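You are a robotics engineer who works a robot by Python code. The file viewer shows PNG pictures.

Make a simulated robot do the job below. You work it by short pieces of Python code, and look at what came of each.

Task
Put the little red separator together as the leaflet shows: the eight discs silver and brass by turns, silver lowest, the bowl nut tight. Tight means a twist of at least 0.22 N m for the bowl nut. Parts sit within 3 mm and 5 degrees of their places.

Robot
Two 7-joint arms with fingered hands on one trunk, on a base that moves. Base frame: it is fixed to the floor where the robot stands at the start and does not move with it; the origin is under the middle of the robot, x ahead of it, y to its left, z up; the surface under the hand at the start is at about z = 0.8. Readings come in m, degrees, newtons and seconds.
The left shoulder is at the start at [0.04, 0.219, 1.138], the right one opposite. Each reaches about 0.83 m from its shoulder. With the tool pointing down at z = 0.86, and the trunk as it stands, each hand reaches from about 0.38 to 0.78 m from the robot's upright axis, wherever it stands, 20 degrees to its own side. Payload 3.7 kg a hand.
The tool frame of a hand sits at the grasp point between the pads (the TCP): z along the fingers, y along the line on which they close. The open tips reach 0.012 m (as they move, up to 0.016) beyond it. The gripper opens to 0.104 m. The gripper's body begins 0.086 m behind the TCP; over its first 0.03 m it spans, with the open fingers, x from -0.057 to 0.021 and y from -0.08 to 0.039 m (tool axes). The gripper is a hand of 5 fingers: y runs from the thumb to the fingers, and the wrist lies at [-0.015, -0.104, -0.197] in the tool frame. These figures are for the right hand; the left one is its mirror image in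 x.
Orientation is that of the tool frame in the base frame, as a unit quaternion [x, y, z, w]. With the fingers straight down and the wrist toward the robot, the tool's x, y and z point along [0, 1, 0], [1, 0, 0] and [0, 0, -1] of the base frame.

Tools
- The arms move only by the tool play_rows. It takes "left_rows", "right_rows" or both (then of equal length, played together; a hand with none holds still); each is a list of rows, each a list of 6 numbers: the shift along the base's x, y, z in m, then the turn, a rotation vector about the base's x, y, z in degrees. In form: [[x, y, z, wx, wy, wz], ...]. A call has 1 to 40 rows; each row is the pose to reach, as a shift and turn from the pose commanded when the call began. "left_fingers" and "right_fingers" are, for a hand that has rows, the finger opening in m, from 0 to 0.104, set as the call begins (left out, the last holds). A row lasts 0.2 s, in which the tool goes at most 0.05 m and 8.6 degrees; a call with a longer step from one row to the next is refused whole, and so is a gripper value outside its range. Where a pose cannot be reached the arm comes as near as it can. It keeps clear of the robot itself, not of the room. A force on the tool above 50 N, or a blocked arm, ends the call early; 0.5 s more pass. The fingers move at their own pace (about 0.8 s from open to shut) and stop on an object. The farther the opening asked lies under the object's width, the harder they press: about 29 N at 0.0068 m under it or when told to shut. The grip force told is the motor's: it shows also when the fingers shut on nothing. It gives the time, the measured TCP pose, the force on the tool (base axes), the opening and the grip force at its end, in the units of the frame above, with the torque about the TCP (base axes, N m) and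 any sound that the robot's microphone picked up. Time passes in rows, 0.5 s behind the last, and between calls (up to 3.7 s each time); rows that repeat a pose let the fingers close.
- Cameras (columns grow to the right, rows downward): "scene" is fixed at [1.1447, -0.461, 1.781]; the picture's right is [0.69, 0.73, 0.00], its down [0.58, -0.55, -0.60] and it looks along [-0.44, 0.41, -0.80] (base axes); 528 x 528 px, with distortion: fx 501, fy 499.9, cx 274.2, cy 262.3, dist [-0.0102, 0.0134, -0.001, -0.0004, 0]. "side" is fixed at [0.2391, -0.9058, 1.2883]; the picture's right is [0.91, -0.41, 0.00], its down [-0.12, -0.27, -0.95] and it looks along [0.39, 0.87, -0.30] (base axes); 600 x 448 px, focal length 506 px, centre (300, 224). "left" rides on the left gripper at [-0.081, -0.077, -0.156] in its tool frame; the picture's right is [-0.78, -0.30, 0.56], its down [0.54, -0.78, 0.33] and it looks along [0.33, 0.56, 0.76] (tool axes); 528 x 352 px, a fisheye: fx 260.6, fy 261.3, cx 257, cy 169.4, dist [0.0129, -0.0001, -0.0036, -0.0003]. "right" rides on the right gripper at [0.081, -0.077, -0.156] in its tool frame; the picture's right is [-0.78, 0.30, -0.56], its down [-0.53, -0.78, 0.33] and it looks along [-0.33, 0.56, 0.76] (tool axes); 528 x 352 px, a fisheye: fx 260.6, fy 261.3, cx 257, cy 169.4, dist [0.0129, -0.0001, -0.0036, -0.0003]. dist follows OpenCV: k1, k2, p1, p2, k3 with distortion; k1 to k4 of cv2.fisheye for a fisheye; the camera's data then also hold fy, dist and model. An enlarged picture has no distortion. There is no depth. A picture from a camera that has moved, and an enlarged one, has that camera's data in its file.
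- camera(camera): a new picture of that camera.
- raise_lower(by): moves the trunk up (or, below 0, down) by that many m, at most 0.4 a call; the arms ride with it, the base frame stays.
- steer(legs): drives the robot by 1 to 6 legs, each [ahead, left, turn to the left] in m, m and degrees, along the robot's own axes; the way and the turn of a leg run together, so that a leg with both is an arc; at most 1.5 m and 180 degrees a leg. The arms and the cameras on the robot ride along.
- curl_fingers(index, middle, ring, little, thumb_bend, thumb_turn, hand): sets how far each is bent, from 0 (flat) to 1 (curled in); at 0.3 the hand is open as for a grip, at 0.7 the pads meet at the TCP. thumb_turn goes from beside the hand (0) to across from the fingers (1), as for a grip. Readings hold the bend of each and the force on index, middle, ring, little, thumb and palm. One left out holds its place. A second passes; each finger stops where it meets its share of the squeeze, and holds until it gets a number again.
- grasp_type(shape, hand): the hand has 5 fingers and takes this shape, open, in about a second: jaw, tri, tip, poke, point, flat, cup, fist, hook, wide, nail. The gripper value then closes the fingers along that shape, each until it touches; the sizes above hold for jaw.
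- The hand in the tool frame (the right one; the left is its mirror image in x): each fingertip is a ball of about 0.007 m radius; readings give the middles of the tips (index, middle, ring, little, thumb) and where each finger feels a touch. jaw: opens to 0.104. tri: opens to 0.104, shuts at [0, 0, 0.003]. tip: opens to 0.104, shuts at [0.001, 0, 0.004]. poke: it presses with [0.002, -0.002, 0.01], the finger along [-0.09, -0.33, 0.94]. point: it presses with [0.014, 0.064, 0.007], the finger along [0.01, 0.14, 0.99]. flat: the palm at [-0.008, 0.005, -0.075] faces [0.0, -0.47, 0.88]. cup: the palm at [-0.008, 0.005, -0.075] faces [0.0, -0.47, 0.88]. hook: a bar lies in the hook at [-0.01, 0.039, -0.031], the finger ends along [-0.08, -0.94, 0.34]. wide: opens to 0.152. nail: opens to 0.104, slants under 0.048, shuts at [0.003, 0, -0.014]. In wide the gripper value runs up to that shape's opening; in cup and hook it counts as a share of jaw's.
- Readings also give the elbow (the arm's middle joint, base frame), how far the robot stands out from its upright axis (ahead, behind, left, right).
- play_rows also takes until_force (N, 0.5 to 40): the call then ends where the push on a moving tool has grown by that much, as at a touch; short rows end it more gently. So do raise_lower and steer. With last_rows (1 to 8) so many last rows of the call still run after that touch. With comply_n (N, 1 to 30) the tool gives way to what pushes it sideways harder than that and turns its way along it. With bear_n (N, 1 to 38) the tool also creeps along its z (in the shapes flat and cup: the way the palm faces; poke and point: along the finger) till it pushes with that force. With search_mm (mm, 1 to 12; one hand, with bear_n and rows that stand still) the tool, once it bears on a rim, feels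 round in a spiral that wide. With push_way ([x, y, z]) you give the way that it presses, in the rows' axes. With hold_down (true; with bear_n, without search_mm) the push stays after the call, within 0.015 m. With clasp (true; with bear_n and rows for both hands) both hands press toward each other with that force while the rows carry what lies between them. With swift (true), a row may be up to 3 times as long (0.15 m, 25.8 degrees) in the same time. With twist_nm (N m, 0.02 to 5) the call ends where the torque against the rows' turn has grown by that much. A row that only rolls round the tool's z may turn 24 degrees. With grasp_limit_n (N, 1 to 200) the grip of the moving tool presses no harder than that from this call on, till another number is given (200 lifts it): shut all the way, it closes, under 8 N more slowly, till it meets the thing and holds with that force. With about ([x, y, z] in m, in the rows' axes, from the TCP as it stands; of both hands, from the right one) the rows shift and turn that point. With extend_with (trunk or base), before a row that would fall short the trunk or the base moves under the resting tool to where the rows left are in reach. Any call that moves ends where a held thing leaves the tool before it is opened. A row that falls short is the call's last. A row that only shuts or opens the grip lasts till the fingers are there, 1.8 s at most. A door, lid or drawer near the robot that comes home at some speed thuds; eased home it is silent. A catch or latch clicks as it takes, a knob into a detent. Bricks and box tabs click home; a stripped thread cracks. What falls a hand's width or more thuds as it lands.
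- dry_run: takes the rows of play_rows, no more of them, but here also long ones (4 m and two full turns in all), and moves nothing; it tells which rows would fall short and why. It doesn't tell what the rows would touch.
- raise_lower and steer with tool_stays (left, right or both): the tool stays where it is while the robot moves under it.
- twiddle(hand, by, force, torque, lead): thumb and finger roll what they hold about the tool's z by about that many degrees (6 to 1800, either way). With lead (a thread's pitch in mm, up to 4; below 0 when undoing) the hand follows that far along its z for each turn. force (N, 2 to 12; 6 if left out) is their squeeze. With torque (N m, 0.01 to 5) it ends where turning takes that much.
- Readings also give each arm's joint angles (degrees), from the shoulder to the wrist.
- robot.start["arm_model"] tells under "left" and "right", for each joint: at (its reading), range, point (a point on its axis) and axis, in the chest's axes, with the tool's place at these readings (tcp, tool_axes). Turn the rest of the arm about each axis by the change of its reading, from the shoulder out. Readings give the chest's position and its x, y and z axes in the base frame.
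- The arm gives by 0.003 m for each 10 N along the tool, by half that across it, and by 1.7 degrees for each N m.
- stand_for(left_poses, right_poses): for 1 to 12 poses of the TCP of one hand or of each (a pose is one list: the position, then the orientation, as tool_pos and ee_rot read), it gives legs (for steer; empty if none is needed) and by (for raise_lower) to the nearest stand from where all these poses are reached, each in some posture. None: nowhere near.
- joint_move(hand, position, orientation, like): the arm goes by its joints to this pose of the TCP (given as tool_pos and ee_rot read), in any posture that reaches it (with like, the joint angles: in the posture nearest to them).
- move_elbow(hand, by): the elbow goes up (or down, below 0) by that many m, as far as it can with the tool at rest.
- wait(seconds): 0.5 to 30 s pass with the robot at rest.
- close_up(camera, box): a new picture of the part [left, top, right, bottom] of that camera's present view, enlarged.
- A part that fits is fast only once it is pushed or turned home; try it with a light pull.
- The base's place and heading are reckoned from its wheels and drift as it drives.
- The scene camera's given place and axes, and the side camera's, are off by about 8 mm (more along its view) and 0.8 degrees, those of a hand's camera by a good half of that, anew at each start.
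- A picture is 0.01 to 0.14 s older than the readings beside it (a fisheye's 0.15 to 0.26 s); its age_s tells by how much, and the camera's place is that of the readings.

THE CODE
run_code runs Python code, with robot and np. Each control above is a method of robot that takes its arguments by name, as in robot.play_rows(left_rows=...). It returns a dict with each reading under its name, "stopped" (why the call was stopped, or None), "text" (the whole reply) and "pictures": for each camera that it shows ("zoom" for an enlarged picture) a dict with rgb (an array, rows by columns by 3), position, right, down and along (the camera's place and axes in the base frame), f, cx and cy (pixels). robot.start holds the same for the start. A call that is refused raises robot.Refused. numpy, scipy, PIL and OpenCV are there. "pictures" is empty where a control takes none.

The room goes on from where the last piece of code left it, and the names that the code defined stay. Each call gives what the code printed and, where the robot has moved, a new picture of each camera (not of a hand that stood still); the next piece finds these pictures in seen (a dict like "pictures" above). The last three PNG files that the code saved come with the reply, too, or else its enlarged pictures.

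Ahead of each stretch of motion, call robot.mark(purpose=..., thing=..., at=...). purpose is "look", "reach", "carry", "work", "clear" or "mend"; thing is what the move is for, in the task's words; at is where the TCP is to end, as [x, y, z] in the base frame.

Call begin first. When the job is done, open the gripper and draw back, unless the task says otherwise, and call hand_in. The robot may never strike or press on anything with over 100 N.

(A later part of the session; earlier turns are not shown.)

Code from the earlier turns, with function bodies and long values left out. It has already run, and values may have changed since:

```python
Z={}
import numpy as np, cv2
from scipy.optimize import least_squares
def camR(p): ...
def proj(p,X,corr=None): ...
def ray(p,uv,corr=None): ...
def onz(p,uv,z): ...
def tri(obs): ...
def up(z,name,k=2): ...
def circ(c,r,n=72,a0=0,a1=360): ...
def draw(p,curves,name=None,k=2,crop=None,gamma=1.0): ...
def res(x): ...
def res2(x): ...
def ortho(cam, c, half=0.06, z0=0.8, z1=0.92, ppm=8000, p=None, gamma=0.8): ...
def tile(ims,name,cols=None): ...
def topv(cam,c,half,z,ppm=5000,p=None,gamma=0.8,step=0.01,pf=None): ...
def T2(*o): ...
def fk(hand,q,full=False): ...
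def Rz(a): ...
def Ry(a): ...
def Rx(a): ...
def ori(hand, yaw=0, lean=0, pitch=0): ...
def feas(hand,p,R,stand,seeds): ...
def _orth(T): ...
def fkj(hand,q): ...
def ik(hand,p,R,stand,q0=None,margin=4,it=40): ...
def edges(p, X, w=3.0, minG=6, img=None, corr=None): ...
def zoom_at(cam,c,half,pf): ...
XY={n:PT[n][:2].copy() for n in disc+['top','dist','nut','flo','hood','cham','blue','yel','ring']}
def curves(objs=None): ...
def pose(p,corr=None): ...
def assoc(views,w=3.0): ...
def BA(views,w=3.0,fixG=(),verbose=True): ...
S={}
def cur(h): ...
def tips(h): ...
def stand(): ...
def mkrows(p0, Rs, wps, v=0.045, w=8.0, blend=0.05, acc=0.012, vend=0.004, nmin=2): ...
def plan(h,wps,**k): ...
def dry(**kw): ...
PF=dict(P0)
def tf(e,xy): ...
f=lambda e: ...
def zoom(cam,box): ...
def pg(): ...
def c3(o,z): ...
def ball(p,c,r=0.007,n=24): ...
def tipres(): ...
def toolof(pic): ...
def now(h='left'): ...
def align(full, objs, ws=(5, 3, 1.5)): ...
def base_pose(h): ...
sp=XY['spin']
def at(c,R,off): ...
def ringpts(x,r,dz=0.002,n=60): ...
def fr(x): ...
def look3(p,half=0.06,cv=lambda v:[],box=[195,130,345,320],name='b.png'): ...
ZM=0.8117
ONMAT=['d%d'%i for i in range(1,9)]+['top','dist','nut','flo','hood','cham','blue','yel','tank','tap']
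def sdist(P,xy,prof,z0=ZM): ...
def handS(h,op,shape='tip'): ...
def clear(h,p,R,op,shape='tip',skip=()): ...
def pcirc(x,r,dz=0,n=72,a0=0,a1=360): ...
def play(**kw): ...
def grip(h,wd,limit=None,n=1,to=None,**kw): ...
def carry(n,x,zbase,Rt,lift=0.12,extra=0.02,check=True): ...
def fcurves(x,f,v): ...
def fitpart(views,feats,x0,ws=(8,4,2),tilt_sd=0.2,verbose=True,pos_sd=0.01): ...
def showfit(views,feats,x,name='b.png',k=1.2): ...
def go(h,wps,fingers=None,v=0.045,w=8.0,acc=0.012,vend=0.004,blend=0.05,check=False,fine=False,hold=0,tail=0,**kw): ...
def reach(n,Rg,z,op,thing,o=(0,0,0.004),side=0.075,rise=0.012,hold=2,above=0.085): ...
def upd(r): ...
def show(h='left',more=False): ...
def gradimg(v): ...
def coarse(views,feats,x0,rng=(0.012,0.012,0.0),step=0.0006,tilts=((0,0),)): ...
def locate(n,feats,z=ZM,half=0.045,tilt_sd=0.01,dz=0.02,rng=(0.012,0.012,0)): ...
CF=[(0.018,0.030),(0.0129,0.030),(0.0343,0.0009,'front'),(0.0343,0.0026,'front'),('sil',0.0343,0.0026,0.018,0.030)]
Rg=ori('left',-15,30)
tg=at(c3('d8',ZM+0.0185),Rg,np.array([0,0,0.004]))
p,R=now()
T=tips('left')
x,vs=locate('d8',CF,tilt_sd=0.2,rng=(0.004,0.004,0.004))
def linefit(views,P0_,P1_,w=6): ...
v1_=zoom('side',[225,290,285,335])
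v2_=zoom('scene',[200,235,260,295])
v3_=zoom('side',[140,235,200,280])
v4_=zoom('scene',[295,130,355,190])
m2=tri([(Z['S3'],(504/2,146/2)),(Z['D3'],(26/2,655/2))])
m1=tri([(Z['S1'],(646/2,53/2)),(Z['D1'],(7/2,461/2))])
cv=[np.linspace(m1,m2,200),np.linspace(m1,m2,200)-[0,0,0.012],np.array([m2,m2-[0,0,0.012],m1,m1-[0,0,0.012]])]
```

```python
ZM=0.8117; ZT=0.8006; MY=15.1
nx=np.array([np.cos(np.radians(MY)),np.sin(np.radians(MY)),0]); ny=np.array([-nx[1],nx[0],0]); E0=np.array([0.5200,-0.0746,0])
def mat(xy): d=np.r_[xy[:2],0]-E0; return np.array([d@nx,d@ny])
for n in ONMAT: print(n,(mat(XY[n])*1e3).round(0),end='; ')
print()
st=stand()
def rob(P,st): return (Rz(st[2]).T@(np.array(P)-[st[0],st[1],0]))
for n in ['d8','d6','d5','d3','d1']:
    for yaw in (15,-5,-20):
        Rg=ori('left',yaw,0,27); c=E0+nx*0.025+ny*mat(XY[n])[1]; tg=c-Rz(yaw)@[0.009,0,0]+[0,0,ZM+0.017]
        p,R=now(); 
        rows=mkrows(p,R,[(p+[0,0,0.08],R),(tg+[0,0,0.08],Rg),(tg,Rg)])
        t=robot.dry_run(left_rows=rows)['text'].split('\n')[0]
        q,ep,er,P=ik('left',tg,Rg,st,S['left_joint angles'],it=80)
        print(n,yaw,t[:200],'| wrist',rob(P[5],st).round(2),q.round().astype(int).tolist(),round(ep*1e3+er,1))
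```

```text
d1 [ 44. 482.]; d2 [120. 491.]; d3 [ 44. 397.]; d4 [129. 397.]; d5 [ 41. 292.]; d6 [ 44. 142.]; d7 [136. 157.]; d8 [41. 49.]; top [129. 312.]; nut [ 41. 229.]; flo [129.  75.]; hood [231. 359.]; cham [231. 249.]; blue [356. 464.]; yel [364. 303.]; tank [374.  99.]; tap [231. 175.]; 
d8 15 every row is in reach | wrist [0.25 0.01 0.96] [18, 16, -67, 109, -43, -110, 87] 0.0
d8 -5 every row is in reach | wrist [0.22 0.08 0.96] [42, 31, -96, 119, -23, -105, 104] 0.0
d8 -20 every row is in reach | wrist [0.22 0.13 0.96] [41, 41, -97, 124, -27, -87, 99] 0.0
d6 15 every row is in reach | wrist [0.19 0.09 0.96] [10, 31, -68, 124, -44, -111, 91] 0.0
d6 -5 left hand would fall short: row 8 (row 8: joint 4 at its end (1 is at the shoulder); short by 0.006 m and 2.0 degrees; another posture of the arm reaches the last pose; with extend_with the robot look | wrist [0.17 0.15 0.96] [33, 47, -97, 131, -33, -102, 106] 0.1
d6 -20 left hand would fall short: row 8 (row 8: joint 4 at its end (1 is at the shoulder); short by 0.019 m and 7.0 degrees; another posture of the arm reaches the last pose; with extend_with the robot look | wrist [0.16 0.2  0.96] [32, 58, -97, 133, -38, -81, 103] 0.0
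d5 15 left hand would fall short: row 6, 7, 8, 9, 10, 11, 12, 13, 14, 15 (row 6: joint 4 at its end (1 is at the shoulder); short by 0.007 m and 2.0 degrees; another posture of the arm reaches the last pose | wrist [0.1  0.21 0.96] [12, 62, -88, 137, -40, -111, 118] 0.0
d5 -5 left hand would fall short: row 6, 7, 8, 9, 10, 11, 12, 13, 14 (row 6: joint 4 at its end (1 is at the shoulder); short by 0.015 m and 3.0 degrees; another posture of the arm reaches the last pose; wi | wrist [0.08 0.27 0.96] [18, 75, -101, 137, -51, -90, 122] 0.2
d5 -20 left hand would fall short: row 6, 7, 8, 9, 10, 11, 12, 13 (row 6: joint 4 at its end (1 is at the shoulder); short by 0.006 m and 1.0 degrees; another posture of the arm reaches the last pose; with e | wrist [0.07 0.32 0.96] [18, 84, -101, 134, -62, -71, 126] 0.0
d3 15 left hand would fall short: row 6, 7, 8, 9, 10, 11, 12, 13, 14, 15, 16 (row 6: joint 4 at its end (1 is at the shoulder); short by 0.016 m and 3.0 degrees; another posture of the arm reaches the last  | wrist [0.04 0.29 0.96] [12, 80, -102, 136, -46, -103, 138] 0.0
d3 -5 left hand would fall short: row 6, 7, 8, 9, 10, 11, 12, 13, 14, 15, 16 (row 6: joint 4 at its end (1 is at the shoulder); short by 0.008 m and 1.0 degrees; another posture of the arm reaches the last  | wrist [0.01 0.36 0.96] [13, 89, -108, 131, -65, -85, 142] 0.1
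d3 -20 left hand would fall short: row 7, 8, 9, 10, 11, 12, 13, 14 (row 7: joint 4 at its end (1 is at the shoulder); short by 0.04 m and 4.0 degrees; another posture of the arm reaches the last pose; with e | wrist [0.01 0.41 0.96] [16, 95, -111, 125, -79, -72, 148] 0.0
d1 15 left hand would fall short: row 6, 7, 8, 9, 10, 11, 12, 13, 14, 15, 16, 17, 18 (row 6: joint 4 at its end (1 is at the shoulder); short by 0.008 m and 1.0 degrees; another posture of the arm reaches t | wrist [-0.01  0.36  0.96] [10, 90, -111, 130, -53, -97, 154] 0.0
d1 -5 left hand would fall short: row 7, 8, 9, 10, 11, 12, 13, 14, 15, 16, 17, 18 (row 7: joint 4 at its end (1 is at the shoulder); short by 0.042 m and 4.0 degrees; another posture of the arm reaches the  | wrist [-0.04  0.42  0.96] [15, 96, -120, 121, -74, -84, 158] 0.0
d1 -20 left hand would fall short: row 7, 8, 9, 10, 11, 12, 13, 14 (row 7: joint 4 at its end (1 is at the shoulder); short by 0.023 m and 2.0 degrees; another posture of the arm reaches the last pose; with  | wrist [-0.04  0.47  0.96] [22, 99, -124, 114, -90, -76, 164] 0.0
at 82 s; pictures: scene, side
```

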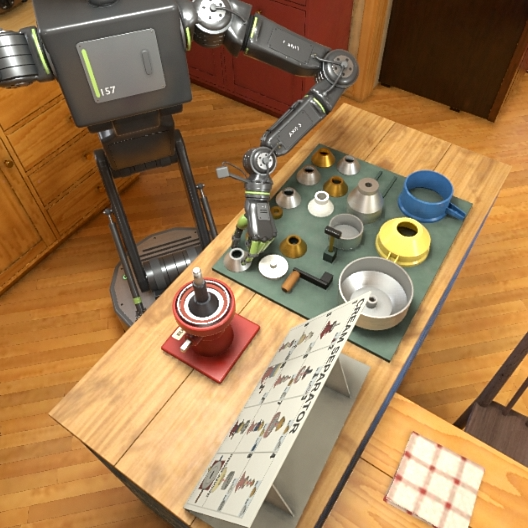

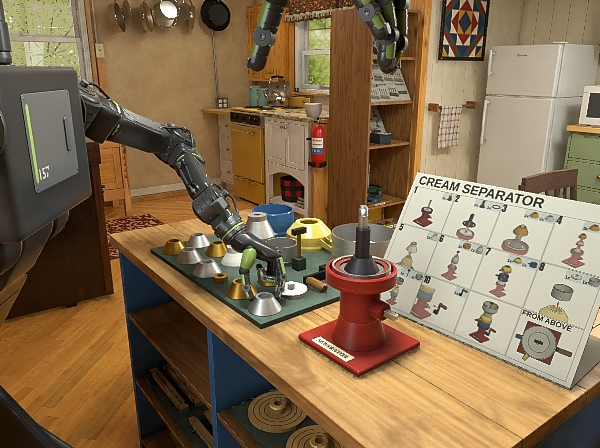

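```python
p,R=now(); YW=-3
Rg=ori('left',YW,0,12)
tg=c3('d8',ZM+0.075)+[0.008,0,0]
robot.mark(purpose='reach',thing='silver disc 1',at=tg.tolist())
go('left',[(p+[0,0,0.02],R,0.01),(tg,Rg)],fingers=0.062,hold=1,v=0.03,check=True,grasp_limit_n=12)
upd(robot.grasp_type(shape='tri',hand='left')); now(); show('left',True)
upd(robot.curl_fingers(index=0.54,middle=0.54,thumb_bend=0.385,hand='left')); now(); show('left',True)
p,R=now(); T=tips('left')
a=zoom_at('side',p+[0,0,0.02],0.062,PF['side']); draw(a,[ball(a,t) for t in T],'a.png',2,gamma=0.7)
x,vs=locate('d8',CF); XY['d8']=x[:2].copy()
```

```text
go n=9 err [-0.2 -0.9  0.4] [-0.  -0.2  0.1] | t 85.1 stop None left pos [ 0.555  -0.0174  0.8871] F [-0.6, 0.9, 0.3] Fmean None M [0.05, -0.02, 0.0] w 0.067 g 0.1 ff [0.0, 0.0, 0.0, 0.0, 0.0, 0.1] q [61, 36, -92, 126, 12, -103, 104] 
t 86.0 stop None left pos [ 0.5547 -0.0178  0.8872] F [0.3, -0.4, -0.4] Fmean None M [0.01, -0.06, 0.0] w 0.0957 g 0.0 ff [0.0, 0.0, 0.1, 0.1, 0.1, 0.0] q [61, 36, -92, 126, 12, -103, 104] 
  tips [[-0.0077, 0.0583, 0.0029], [0.0091, 0.0563, 0.0036], [0.0248, -0.007, -0.0552], [0.0373, -0.0077, -0.0615], [0.0005, -0.0586, 0.0026]] bend [0.32, 0.32, 0.95, 0.96, 0.33, 0.97] R [[0.05, 0.976, 0.211], [0.999, -0.049, -0.012], [-0.001, 0.211, -0.977]] elbow [0.5028, 0.2841, 1.0773] chest [0.108, 0.0204, 1.2083]
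t 87.7 stop None left pos [ 0.5547 -0.0178  0.8872] F [0.8, 0.5, -0.3] Fmean [-0.03, 0.02, -0.12] M [0.01, -0.01, -0.03] w 0.074 g 0.1 ff [0.0, 0.0, 0.0, 0.0, 0.1, 0.0] q [61, 36, -92, 126, 12, -103, 104] 
  tips [[-0.0069, 0.0385, 0.006], [0.0114, 0.0341, 0.0036], [0.0248, -0.007, -0.0552], [0.0373, -0.0077, -0.0615], [-0.0022, -0.0493, 0.0029]] bend [0.44, 0.49, 0.95, 0.96, 0.39, 0.98] R [[0.05, 0.976, 0.211], [0.999, -0.049, -0.012], [-0.001, 0.211, -0.977]] elbow [0.5028, 0.2841, 1.0773] chest [0.108, 0.0204, 1.2083]
fit [547.3 -16.6 811.8] tilt [0.  0.1] med 0.36 n 449 | to spindle [-119.   177.9]
at 88 s; pictures: scene, left, side, a.png
```

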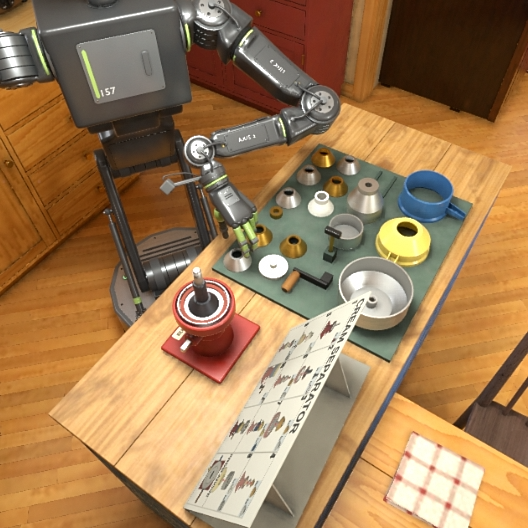

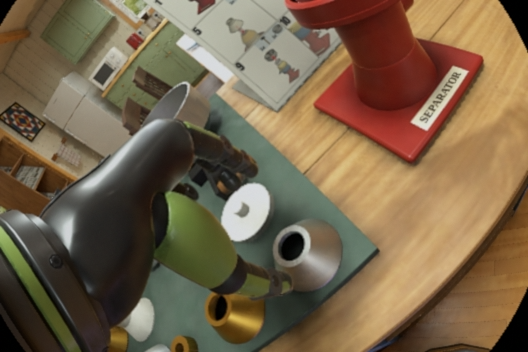

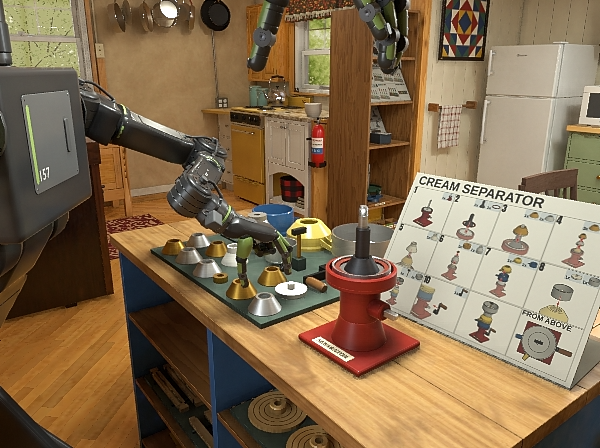

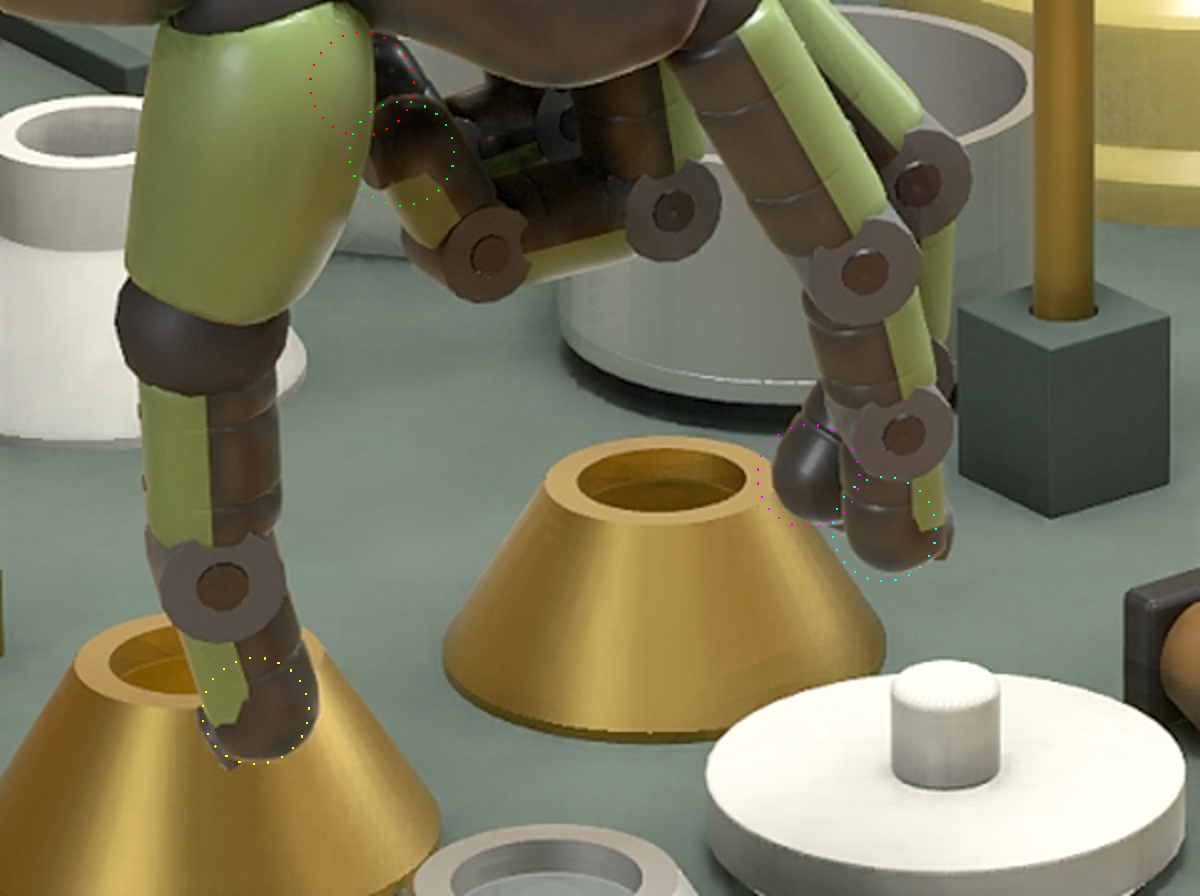

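```python
print(S['text'][:1500])
upd(robot.wait(seconds=0.5)); now(); show('left',True)
```

```text
t: 87.7
left_tool_pos: [0.5543, -0.0166, 0.8868]
left_ee_rot: [0.722, 0.684, 0.073, 0.076]
left_ft_force: [0.8, 0.5, -0.3]
left_mean force: [-0.03, 0.02, -0.12]
left_moment: [0.01, -0.01, -0.03]
left_width: 0.074
left_grasp_force: 0.1
left_shape: fingers
left_bend: [0.44, 0.49, 0.95, 0.96, 0.39, 0.98]
left_finger forces: [0.0, 0.0, 0.0, 0.0, 0.1, 0.0]
left_fingertips: [[-0.0069, 0.0385, 0.006], [0.0114, 0.0341, 0.0036], [0.0248, -0.007, -0.0552], [0.0373, -0.0077, -0.0615], [-0.0022, -0.0493, 0.0029]]
left_joint angles: [60.8, 36.1, -92.0, 125.6, 12.3, -103.1, 103.7]
left_elbow: [0.5028, 0.2841, 1.0773]
right_tool_pos: [0.4374, -0.5027, 1.2892]
right_ee_rot: [0.914, 0.407, 0.001, -0.001]
right_ft_force: [0.1, 0.4, -1.2]
right_mean force: [-0.07, -0.06, 0.01]
right_moment: [-0.01, -0.05, -0.01]
right_width: 0.1037
right_grasp_force: 0.1
right_shape: jaw
right_bend: [0.3, 0.3, 0.3, 0.3, 0.3, 0.97]
right_finger forces: [0.0, 0.0, 0.0, 0.0, 0.0, 0.0]
right_fingertips: [[0.0063, 0.0583, 0.0032], [-0.0108, 0.0593, 0.0038], [-0.0282, 0.0597, 0.0005], [-0.0426, 0.0576, -0.02], [0.0003, -0.059, 0.0018]]
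right_joint angles: [126.7, 57.3, -87.5, 87.8, -100.0, 99.7, -134.0]
right_elbow: [0.1117, -0.4916, 1.3206]
trunk travel left (down, up): [-0.447, 0.024]
robot x, y, heading: [0.1061, 0.0245, -21.4]
stands out: [0.57, 0.31, 0.451, 0.542]
chest position: [0.108, 0.0204, 1.2083]
chest axes: [[0.9306, -0.3661, -0.0021], [0.3661, 0.9306, 0.0009], [0.0016, -0.0016, 1.0]]
t 88.2 stop None left pos [ 0.5547 -0.0178  0.8872] F [1.6, -0.6, 0.2] Fmean [-0.21, 0.08, -0.19] M [-0.01, 0.01, 0.0] w 0.0701 g 0.2 ff [0.0, 0.0, 0.0, 0.0, 0.0, 0.0] q [61, 36, -92, 126, 12, -103, 104] 
  tips [[-0.0052, 0.0359, 0.0058], [0.0102, 0.0279, 0.0044], [0.0248, -0.007, -0.0552], [0.0373, -0.0077, -0.0615], [-0.0022, -0.0493, 0.0029]] bend [0.46, 0.53, 0.95, 0.96, 0.39, 0.98] R [[0.05, 0.976, 0.211], [0.999, -0.049, -0.012], [-0.001, 0.211, -0.977]] elbow [0.5028, 0.2841, 1.0773] chest [0.108, 0.0204, 1.2083]
at 88 s; pictures: scene, left, side
```

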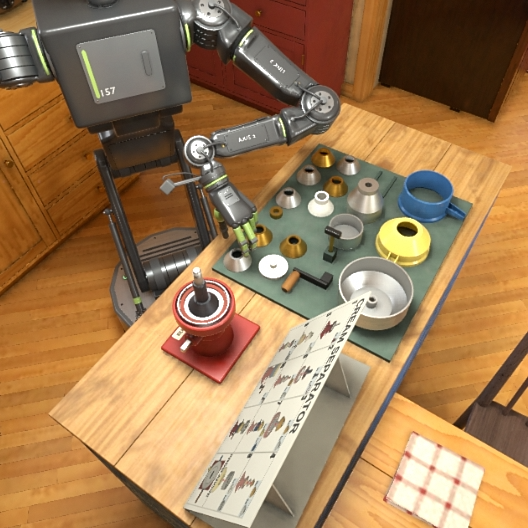

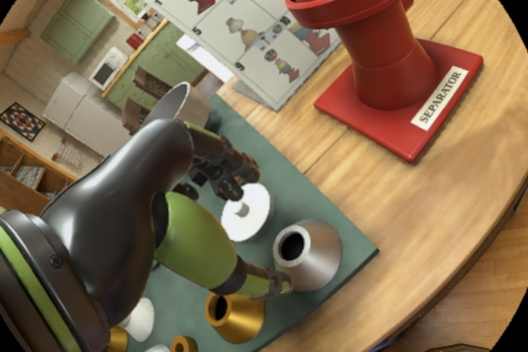

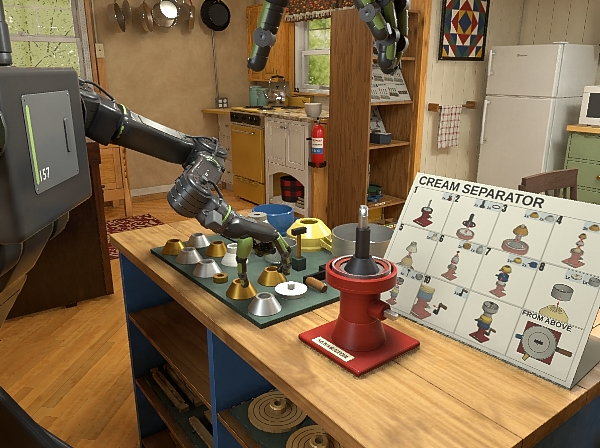

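```python
upd(robot.wait(seconds=1.5)); now(); show('left',True)
p,R=now(); T=tips('left')
a=zoom_at('side',p+[0,0,0.02],0.062,PF['side']); draw(a,[ball(a,t) for t in T],'a.png',1.6,gamma=0.7)
```

```text
t 89.7 stop None left pos [ 0.5547 -0.0178  0.8872] F [0.5, -0.7, 0.2] Fmean [0.09, 0.02, -0.09] M [-0.01, 0.0, -0.04] w 0.0701 g 0.0 ff [0.0, 0.0, 0.0, 0.1, 0.0, 0.0] q [61, 36, -92, 126, 12, -103, 104] 
  tips [[-0.0058, 0.0357, 0.0063], [0.0102, 0.0279, 0.0044], [0.0248, -0.007, -0.0552], [0.0373, -0.0077, -0.0615], [-0.0022, -0.0493, 0.0029]] bend [0.47, 0.53, 0.95, 0.96, 0.39, 0.98] R [[0.05, 0.976, 0.211], [0.999, -0.049, -0.012], [-0.001, 0.211, -0.977]] elbow [0.5028, 0.2841, 1.0773] chest [0.108, 0.0204, 1.2083]
at 90 s; pictures: scene, side, a.png
```

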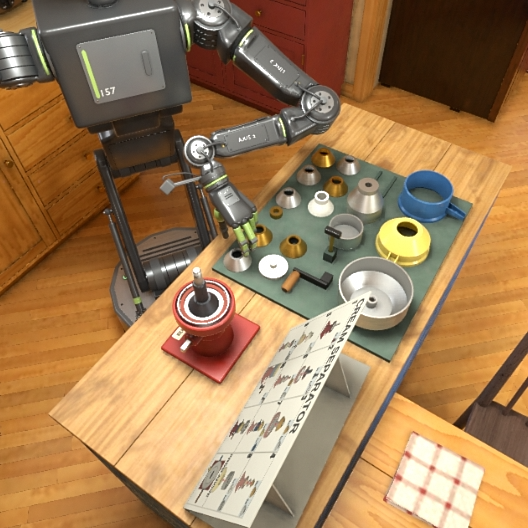

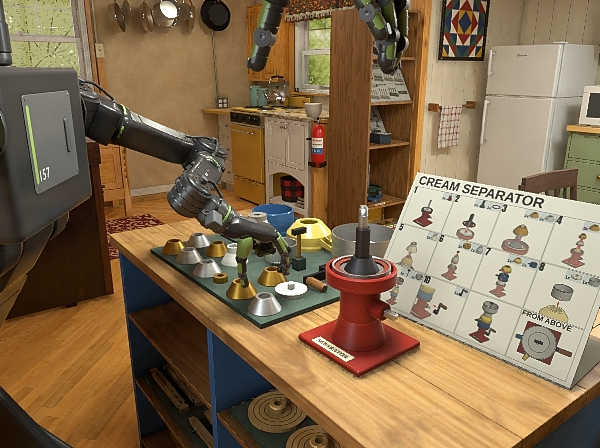

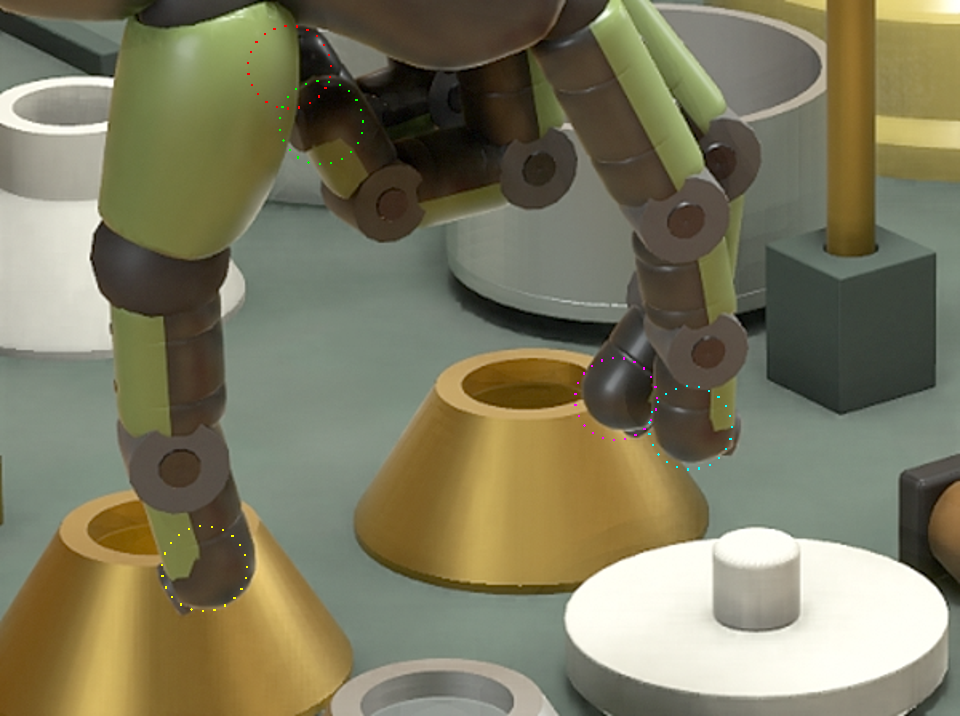

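```python
upd(robot.curl_fingers(index=0.56,hand='left')); now(); show('left',True)
upd(robot.wait(seconds=0.5)); now(); show('left',True)
```

```text
t 90.9 stop None left pos [ 0.5547 -0.0178  0.8872] F [-0.2, -0.5, -0.2] Fmean [-0.04, 0.14, 0.02] M [0.0, -0.01, -0.04] w 0.0616 g 0.0 ff [0.0, 0.0, 0.0, 0.0, 0.0, 0.0] q [61, 36, -92, 126, 12, -103, 104] 
  tips [[-0.0057, 0.0267, 0.0043], [0.0102, 0.0279, 0.0044], [0.0248, -0.007, -0.0552], [0.0373, -0.0077, -0.0615], [-0.0022, -0.0493, 0.0029]] bend [0.54, 0.53, 0.95, 0.96, 0.39, 0.98] R [[0.05, 0.976, 0.211], [0.999, -0.049, -0.012], [-0.001, 0.211, -0.977]] elbow [0.5028, 0.2841, 1.0773] chest [0.108, 0.0204, 1.2083]
t 91.4 stop None left pos [ 0.5547 -0.0178  0.8872] F [0.0, -0.7, -0.3] Fmean [0.3, 0.05, -0.17] M [0.03, -0.03, 0.01] w 0.0605 g 0.0 ff [0.0, 0.0, 0.0, 0.1, 0.1, 0.1] q [61, 36, -92, 126, 12, -103, 104] 
  tips [[-0.0062, 0.0263, 0.0038], [0.0102, 0.0279, 0.0044], [0.0248, -0.007, -0.0552], [0.0373, -0.0077, -0.0615], [-0.0022, -0.0493, 0.0029]] bend [0.56, 0.53, 0.95, 0.96, 0.39, 0.98] R [[0.05, 0.976, 0.211], [0.999, -0.049, -0.012], [-0.001, 0.211, -0.977]] elbow [0.5028, 0.2841, 1.0773] chest [0.108, 0.0204, 1.2083]
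at 91 s; pictures: scene, left, side
```

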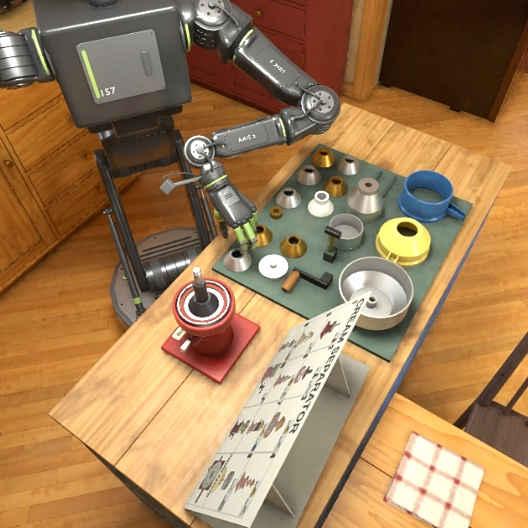

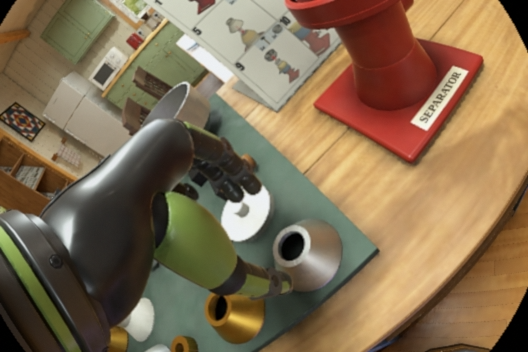

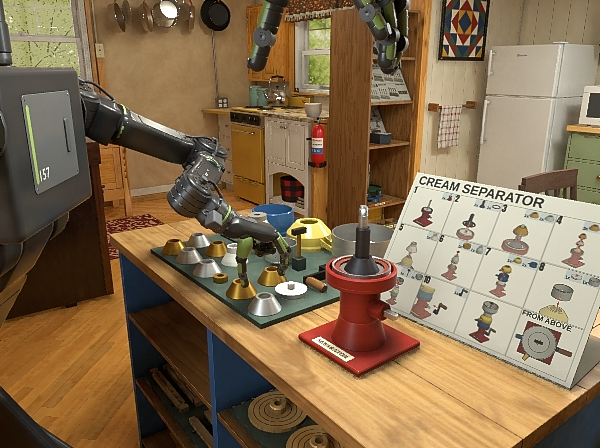

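```python
def edgepose(Fw,head,zT,ft=None):
    # tool pose with the fingers' midpoint at Fw, the thumb-finger line at heading head and the thumb's ball at height zT
    ft=np.array(S['left_fingertips'] if ft is None else ft); F=(ft[0]+ft[1])/2; T=ft[4]
    def f(a):
        d=ori('left',a[0],0,a[1])@(F-T); return [np.degrees(np.arctan2(d[1],d[0]))-head,(d[2]-(Fw[2]-zT))*1e3]
    a=least_squares(f,[head,20.]).x; R=ori('left',a[0],0,a[1]); return np.array(Fw)-R@F,R
def dragwps(n,head,cfin=0.023,zF=0.8425,zT=0.8102,lat=0.0015,ft=None):
    u=Rz(head)@[1,0,0]; w=Rz(head)@[0,1,0]; c=c3(n,zF); L=(mat(c)[0]-cfin)/(u@nx)
    F0=c+u*0.0285-w*lat; F2=c+u*(0.0243-L)-w*lat; F1=F2+u*min(0.011,L*0.55)
    return [edgepose(F0+[0,0,0.045],head,0.826+0.045,ft),edgepose(F0,head,0.826,ft),edgepose(F1,head,0.826,ft),edgepose(F2,head,zT,ft)],c-u*L
W,cf=dragwps('d8',0)
robot.mark(purpose='reach',thing='silver disc 1',at=W[1][0].tolist())
go('left',[(*W[0],0.02),W[1]],v=0.02,acc=0.008,vend=0.003,check=True)
print(((tips('left')[[0,1,4]]-c3('d8',0.8))*1e3).round(1))
robot.mark(purpose='work',thing='silver disc 1 (draw it to the mat edge)',at=W[3][0].tolist())
go('left',[(*W[2],0.003),W[3]],v=0.008,w=3,acc=0.004,vend=0.003,tail=2,check=True)
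XY['d8']=cf[:2]; x,vs=locate('d8',CF); XY['d8']=x[:2].copy(); print(mat(x)); T=tips('left')
print(((T[[0,1,4]]-c3('d8',0.8))*1e3).round(1))
a,b,c=look3(c3('d8',0.825)-[0.008,0,0],0.05,lambda v:[ball(v,t) for t in T[[0,1,4]]])
```

```text
go n=6 err [ 2.5  0.1 -1.5] [-0.1  0.2 -0.2] | t 92.8 stop None left pos [ 0.551  -0.0184  0.8388] F [-0.1, 0.7, -0.7] Fmean None M [0.01, 0.0, -0.02] w 0.0605 g 0.0 ff [0.0, 0.0, 0.0, 0.0, 0.0, 0.0] q [56, 35, -97, 120, 5, -99, 107] 
[[ 29.7  -9.6  41.1]
 [ 32.4   6.7  40.8]
 [-43.8  -1.2  24.7]]
go n=10 err [ 2.   0.6 -0.3] [0.1 0.  0. ] | t 94.9 stop None left pos [ 0.5282 -0.0179  0.834 ] F [-0.3, -0.4, -0.3] Fmean [-0.02, -0.32, 0.02] M [-0.03, 0.0, -0.03] w 0.0605 g 0.2 ff [0.0, 0.1, 0.0, 0.1, 0.0, 0.0] q [52, 30, -106, 120, -13, -109, 112] 
fit [531.2 -12.  811.7] tilt [-0.   0.1] med 0.41 n 408 | to spindle [-135.1  182.4]
[0.02714528 0.05746537]
[[ 21.9 -13.6  42.1]
 [ 24.5   2.7  42.3]
 [-46.2  -5.4   9.9]]
at 95 s; pictures: scene, left, side, b.png
```

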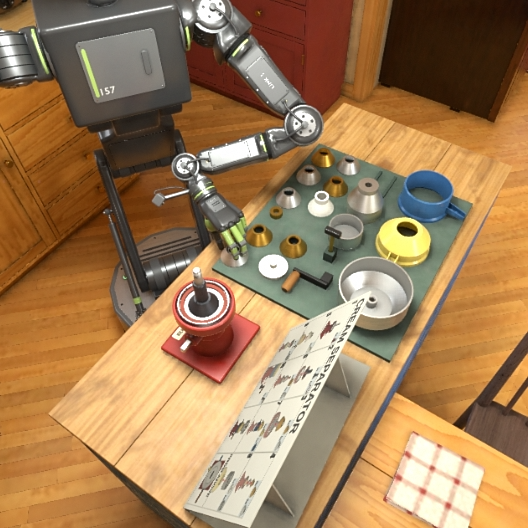

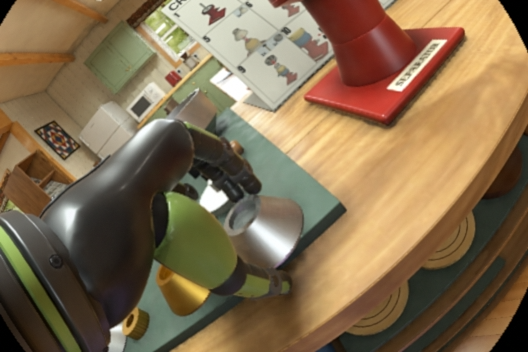

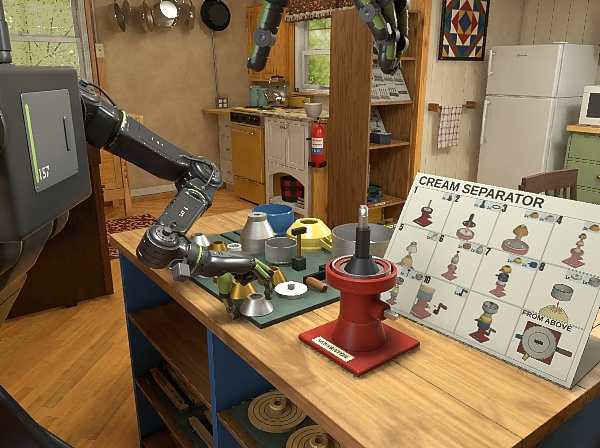

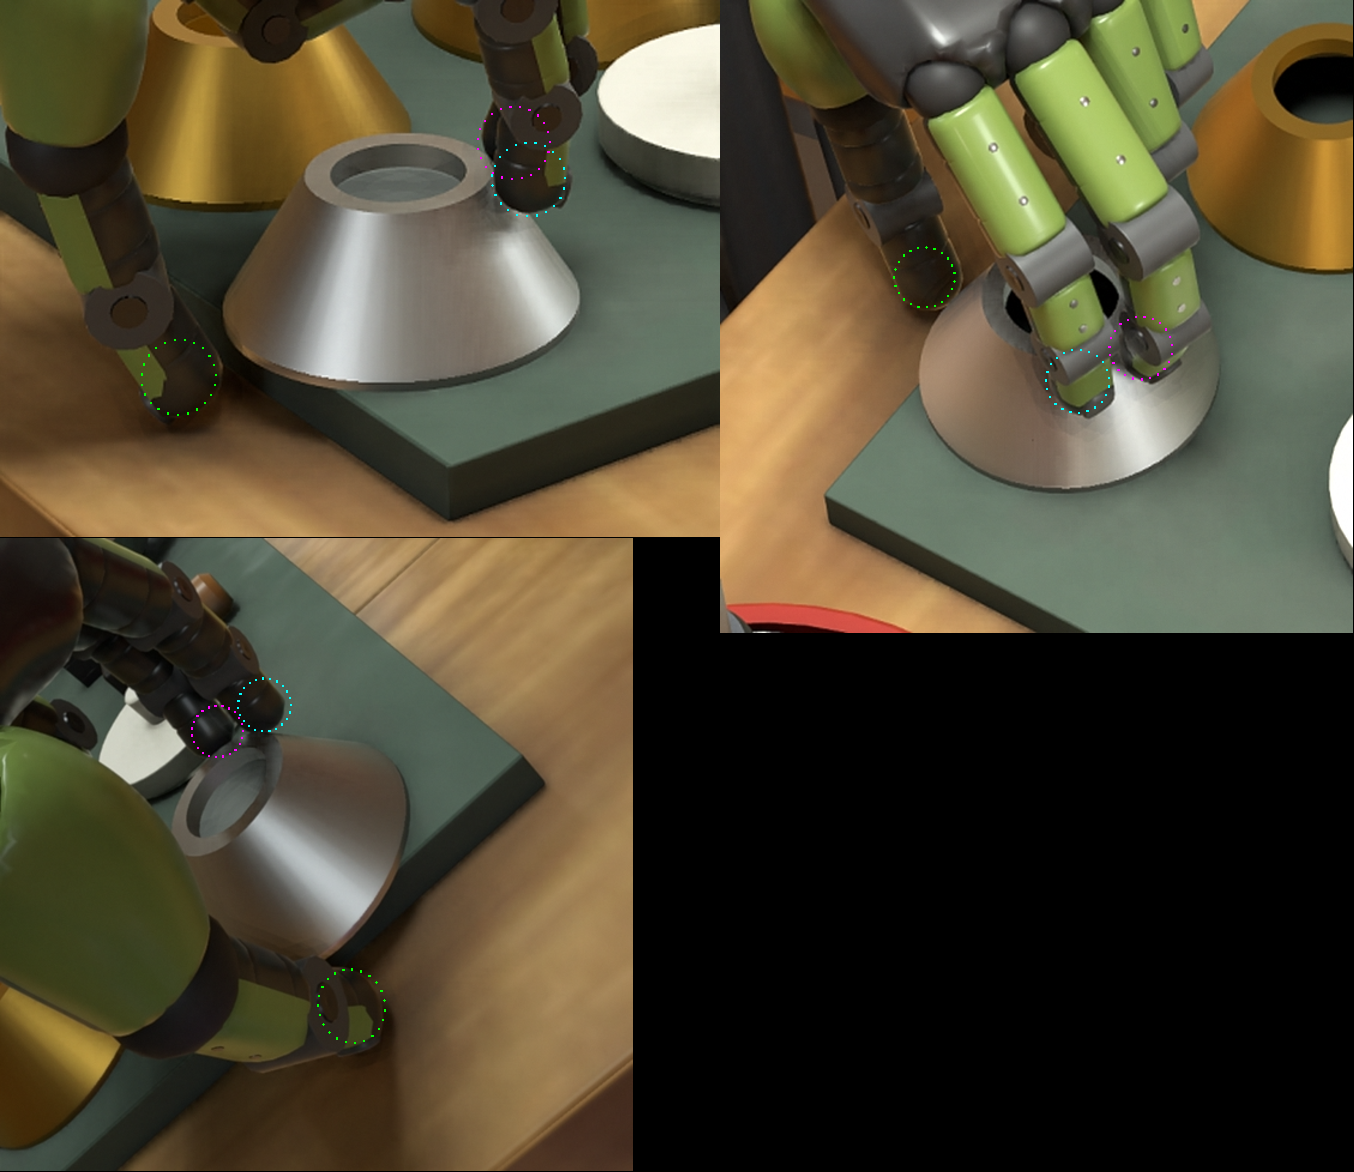

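```python
robot.mark(purpose='reach',thing='silver disc 1',at=(cur('left')[0]+[0.0025,0.004,-0.0012]).tolist())
play(left_rows=[[0.0015,0.002,-0.0006,0,0,0],[0.0025,0.004,-0.0012,0,0,0]]); now(); show(); print(((tips('left')[[0,1,4]]-c3('d8',0.8))*1e3).round(1))
upd(robot.curl_fingers(index=0.7,middle=0.7,hand='left')); now(); show('left',True)
T=tips('left'); print(((T[[0,1,4]]-c3('d8',0.8))*1e3).round(1))
x,vs=locate('d8',CF,tilt_sd=0.2,rng=(0.008,0.006,0.002))
a,b,c=look3(c3('d8',0.825)-[0.008,0,0],0.05,lambda v:[ball(v,t) for t in T[[0,1,4]]])
```

```text
t 95.8 stop None left pos [ 0.529  -0.0148  0.8342] F [0.4, -0.9, 2.1] Fmean None M [0.02, 0.05, 0.03] w 0.0604 g 0.5 ff [0.2, 0.0, 0.1, 0.0, 1.1, 0.1] q [52, 30, -106, 120, -13, -108, 112] touch [None, None, None, None, [-0.0062, -0.0554, 0.0102]]
[[ 22.7 -10.4  42.2]
 [ 25.4   5.9  42.4]
 [-45.1  -2.   10.9]]
t 97.1 stop None left pos [ 0.5287 -0.0151  0.8345] F [0.3, -0.2, 3.0] Fmean [0.44, -0.21, 1.46] M [0.01, 0.05, 0.03] w 0.056 g 2.2 ff [0.3, 2.0, 0.0, 0.0, 2.5, 0.0] q [52, 30, -106, 120, -13, -108, 112] touch [[-0.0047, 0.0127, 0.0059], [0.0097, 0.0134, 0.0082], None, None, [0.0001, -0.0512, 0.0053]]
  tips [[-0.0083, 0.0196, 0.0056], [0.0118, 0.0194, 0.0065], [0.0248, -0.007, -0.0552], [0.0373, -0.0077, -0.0615], [0.0008, -0.0515, 0.0037]] bend [0.6, 0.58, 0.95, 0.96, 0.38, 1.0] R [[0.059, 0.898, 0.436], [0.998, -0.053, -0.024], [0.001, 0.436, -0.9]] elbow [0.4808, 0.2655, 1.0353] chest [0.1087, 0.0203, 1.2107]
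[[ 17.  -12.5  38. ]
 [ 18.4   7.6  37.1]
 [-47.2   0.4   8.7]]
fit [524.3 -10.7 811.7] tilt [-0.   0.2] med 0.39 n 394 | to spindle [-142.   183.8]
at 97 s; pictures: scene, left, side, b.png
```

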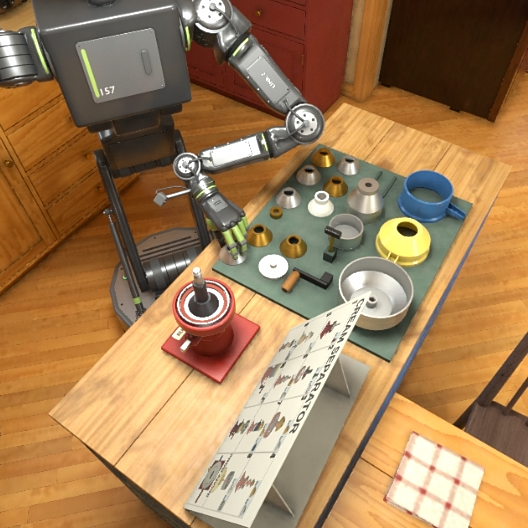

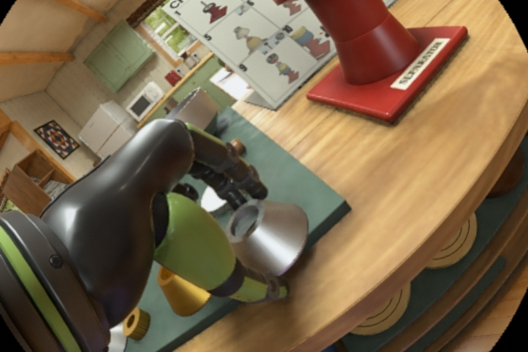

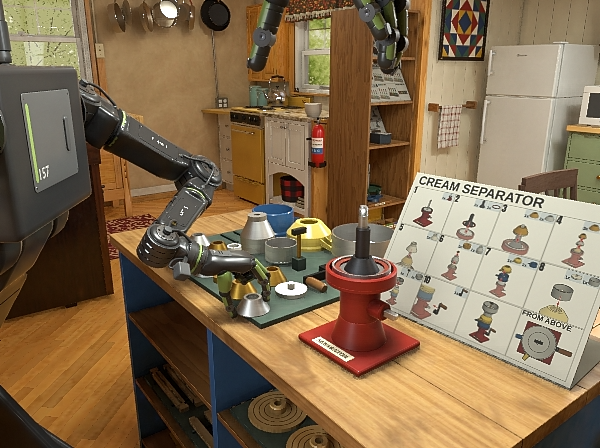

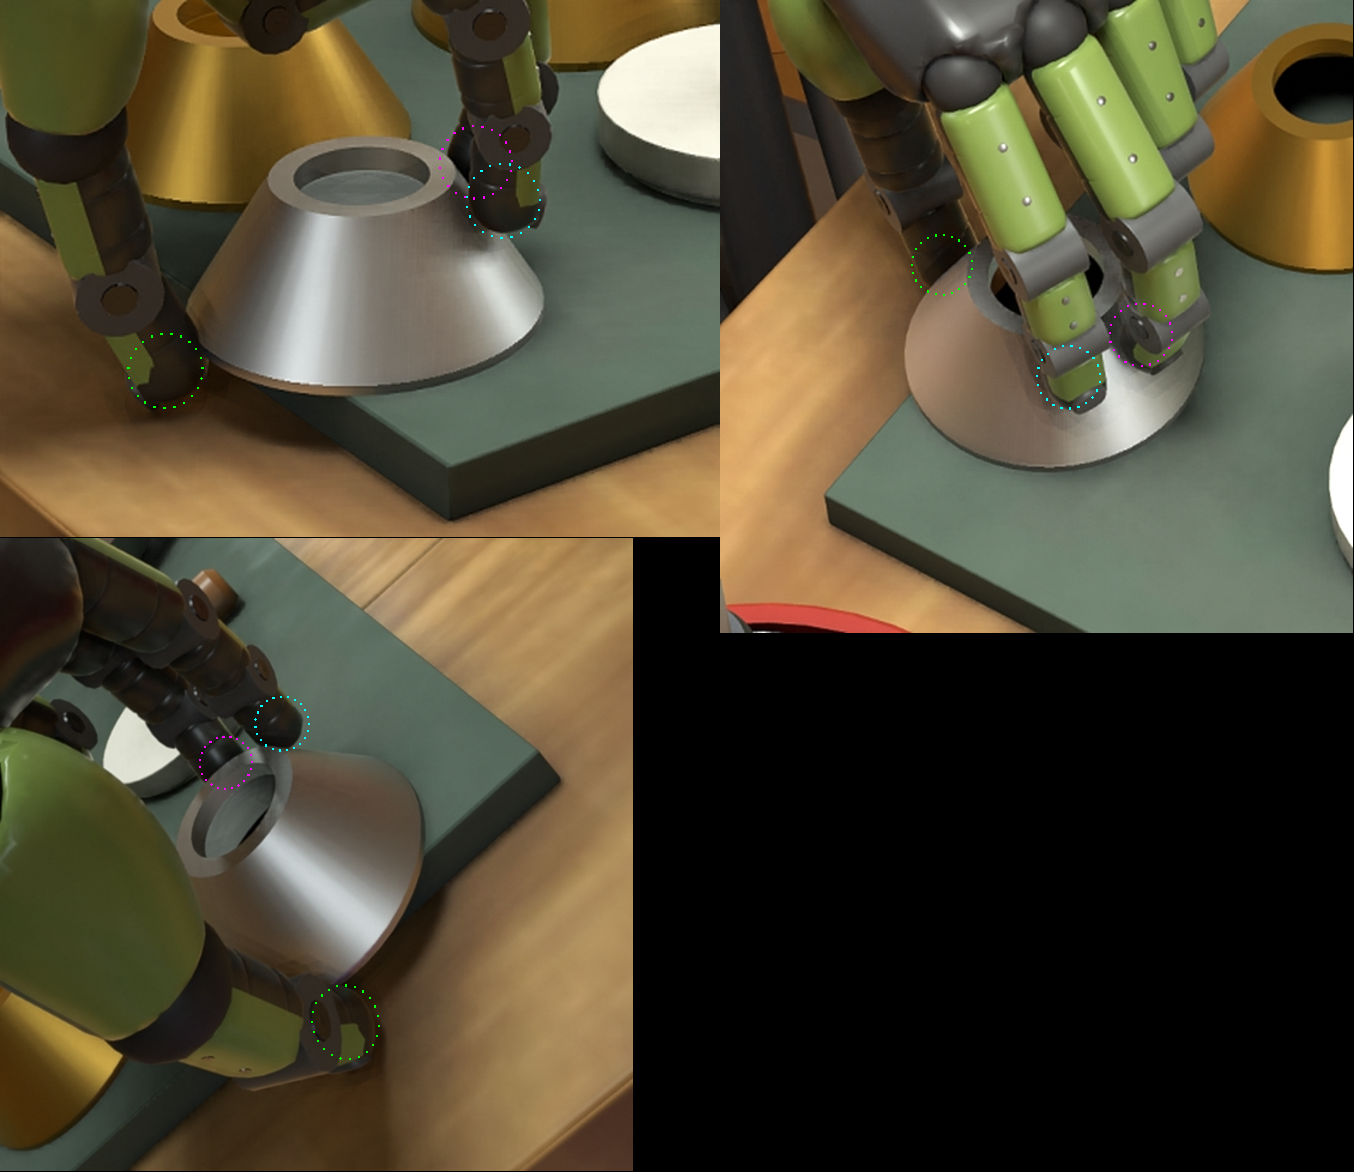

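```python
upd(robot.wait(seconds=1.0)); now(); show('left',True)
T=tips('left'); print(((T[[0,1,4]]-[*x[:2],0.8])*1e3).round(1))
```

```text
t 98.1 stop None left pos [ 0.5288 -0.0148  0.8345] F [0.5, -0.2, 4.2] Fmean [-0.68, -0.17, 2.96] M [0.02, 0.08, 0.06] w 0.0551 g 4.7 ff [1.2, 2.7, 0.1, 0.0, 4.7, 0.1] q [52, 30, -106, 120, -13, -108, 112] touch [[-0.0057, 0.0143, 0.0066], [0.0091, 0.0145, 0.0087], None, None, [0.0007, -0.0478, 0.0069]]
  tips [[-0.009, 0.019, 0.006], [0.0127, 0.0201, 0.008], [0.0248, -0.007, -0.0552], [0.0373, -0.0077, -0.0615], [0.0024, -0.0495, 0.0038]] bend [0.59, 0.58, 0.95, 0.96, 0.35, 1.0] R [[0.058, 0.898, 0.436], [0.998, -0.053, -0.024], [0.002, 0.436, -0.9]] elbow [0.4808, 0.2655, 1.0353] chest [0.1087, 0.0204, 1.2107]
[[ 23.6 -14.3  37.4]
 [ 26.7   7.3  36.1]
 [-38.2   0.8   9.5]]
at 98 s; pictures: scene, side
```

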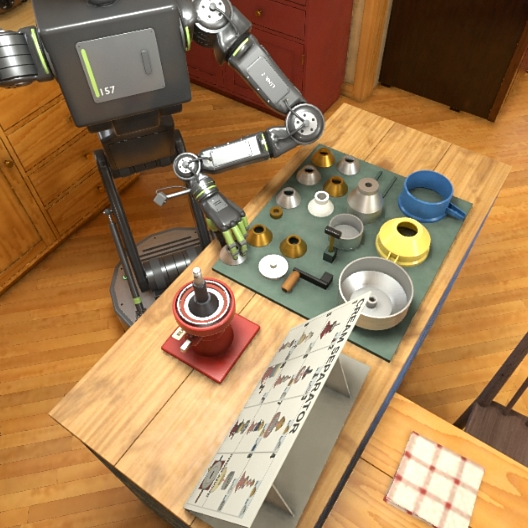

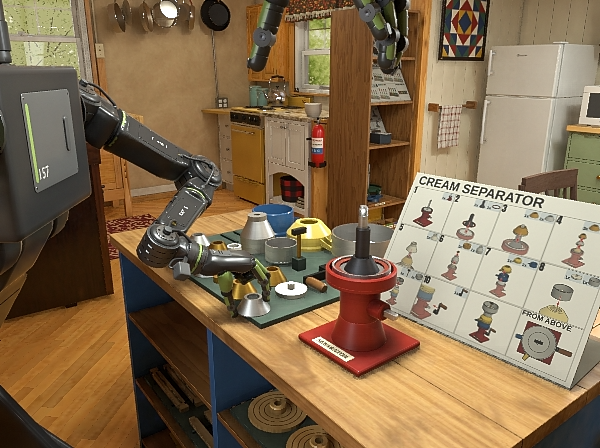

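```python
robot.mark(purpose='carry',thing='silver disc 1',at=[sp[0]-0.003,sp[1],1.012])
p,R=now(); off=R.T@(x[:3]-p)
go('left',[(p+[0,0,0.016],None)],v=0.005,acc=0.003,vend=0.004,tail=2,fine=True)
p,R=now(); x0=p+R@off
def hold_fit(x0,feats,half=0.05,dz=0.02,rng=(0.005,0.005,0.005),tl=6,name='b.png',step=0.0008,tilt0=(0,0)):
    vs=[zoom_at(k,np.array(x0[:3])+[0,0,dz],half,PF[k]) for k in('side','scene')]
    ts=[(tilt0[0]+i,tilt0[1]+j) for i in(-tl,-tl/2,0,tl/2,tl) for j in(-tl,-tl/2,0,tl/2,tl)] if tl else [tilt0]
    x=fitpart(vs,feats,coarse(vs,feats,x0[:3],rng,step=step,tilts=ts),ws=(5,3,2))
    if name: showfit(vs,feats,x,name,1.1)
    return x
x=hold_fit(x0,CF); print('slip',((x[:3]-x0)*1e3).round(1)); print(((tips('left')[[0,1,4]]-x[:3])*1e3).round(1))
```

```text
go n=6 err [-0.4 -0.6 -1.6]  | t 99.7 stop None left pos [ 0.5284 -0.0154  0.849 ] F [-0.4, 0.3, 0.1] Fmean [0.23, 0.29, -0.25] M [-0.01, -0.01, 0.02] w 0.0525 g 0.1 ff [0.1, 0.0, 0.0, 0.1, 0.0, 0.0] q [54, 31, -105, 123, -12, -110, 111] 
fit [528.  -14.2 820.7] tilt [2.8 5.3] med 0.63 n 220 | to spindle [-138.3  180.2]
slip [ 4.1 -3.  -5.4]
[[ 17.6 -10.4  31.2]
 [ 18.3   8.8  29.4]
 [-41.7   6.5   3. ]]
at 100 s; pictures: scene, left, side, b.png
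```

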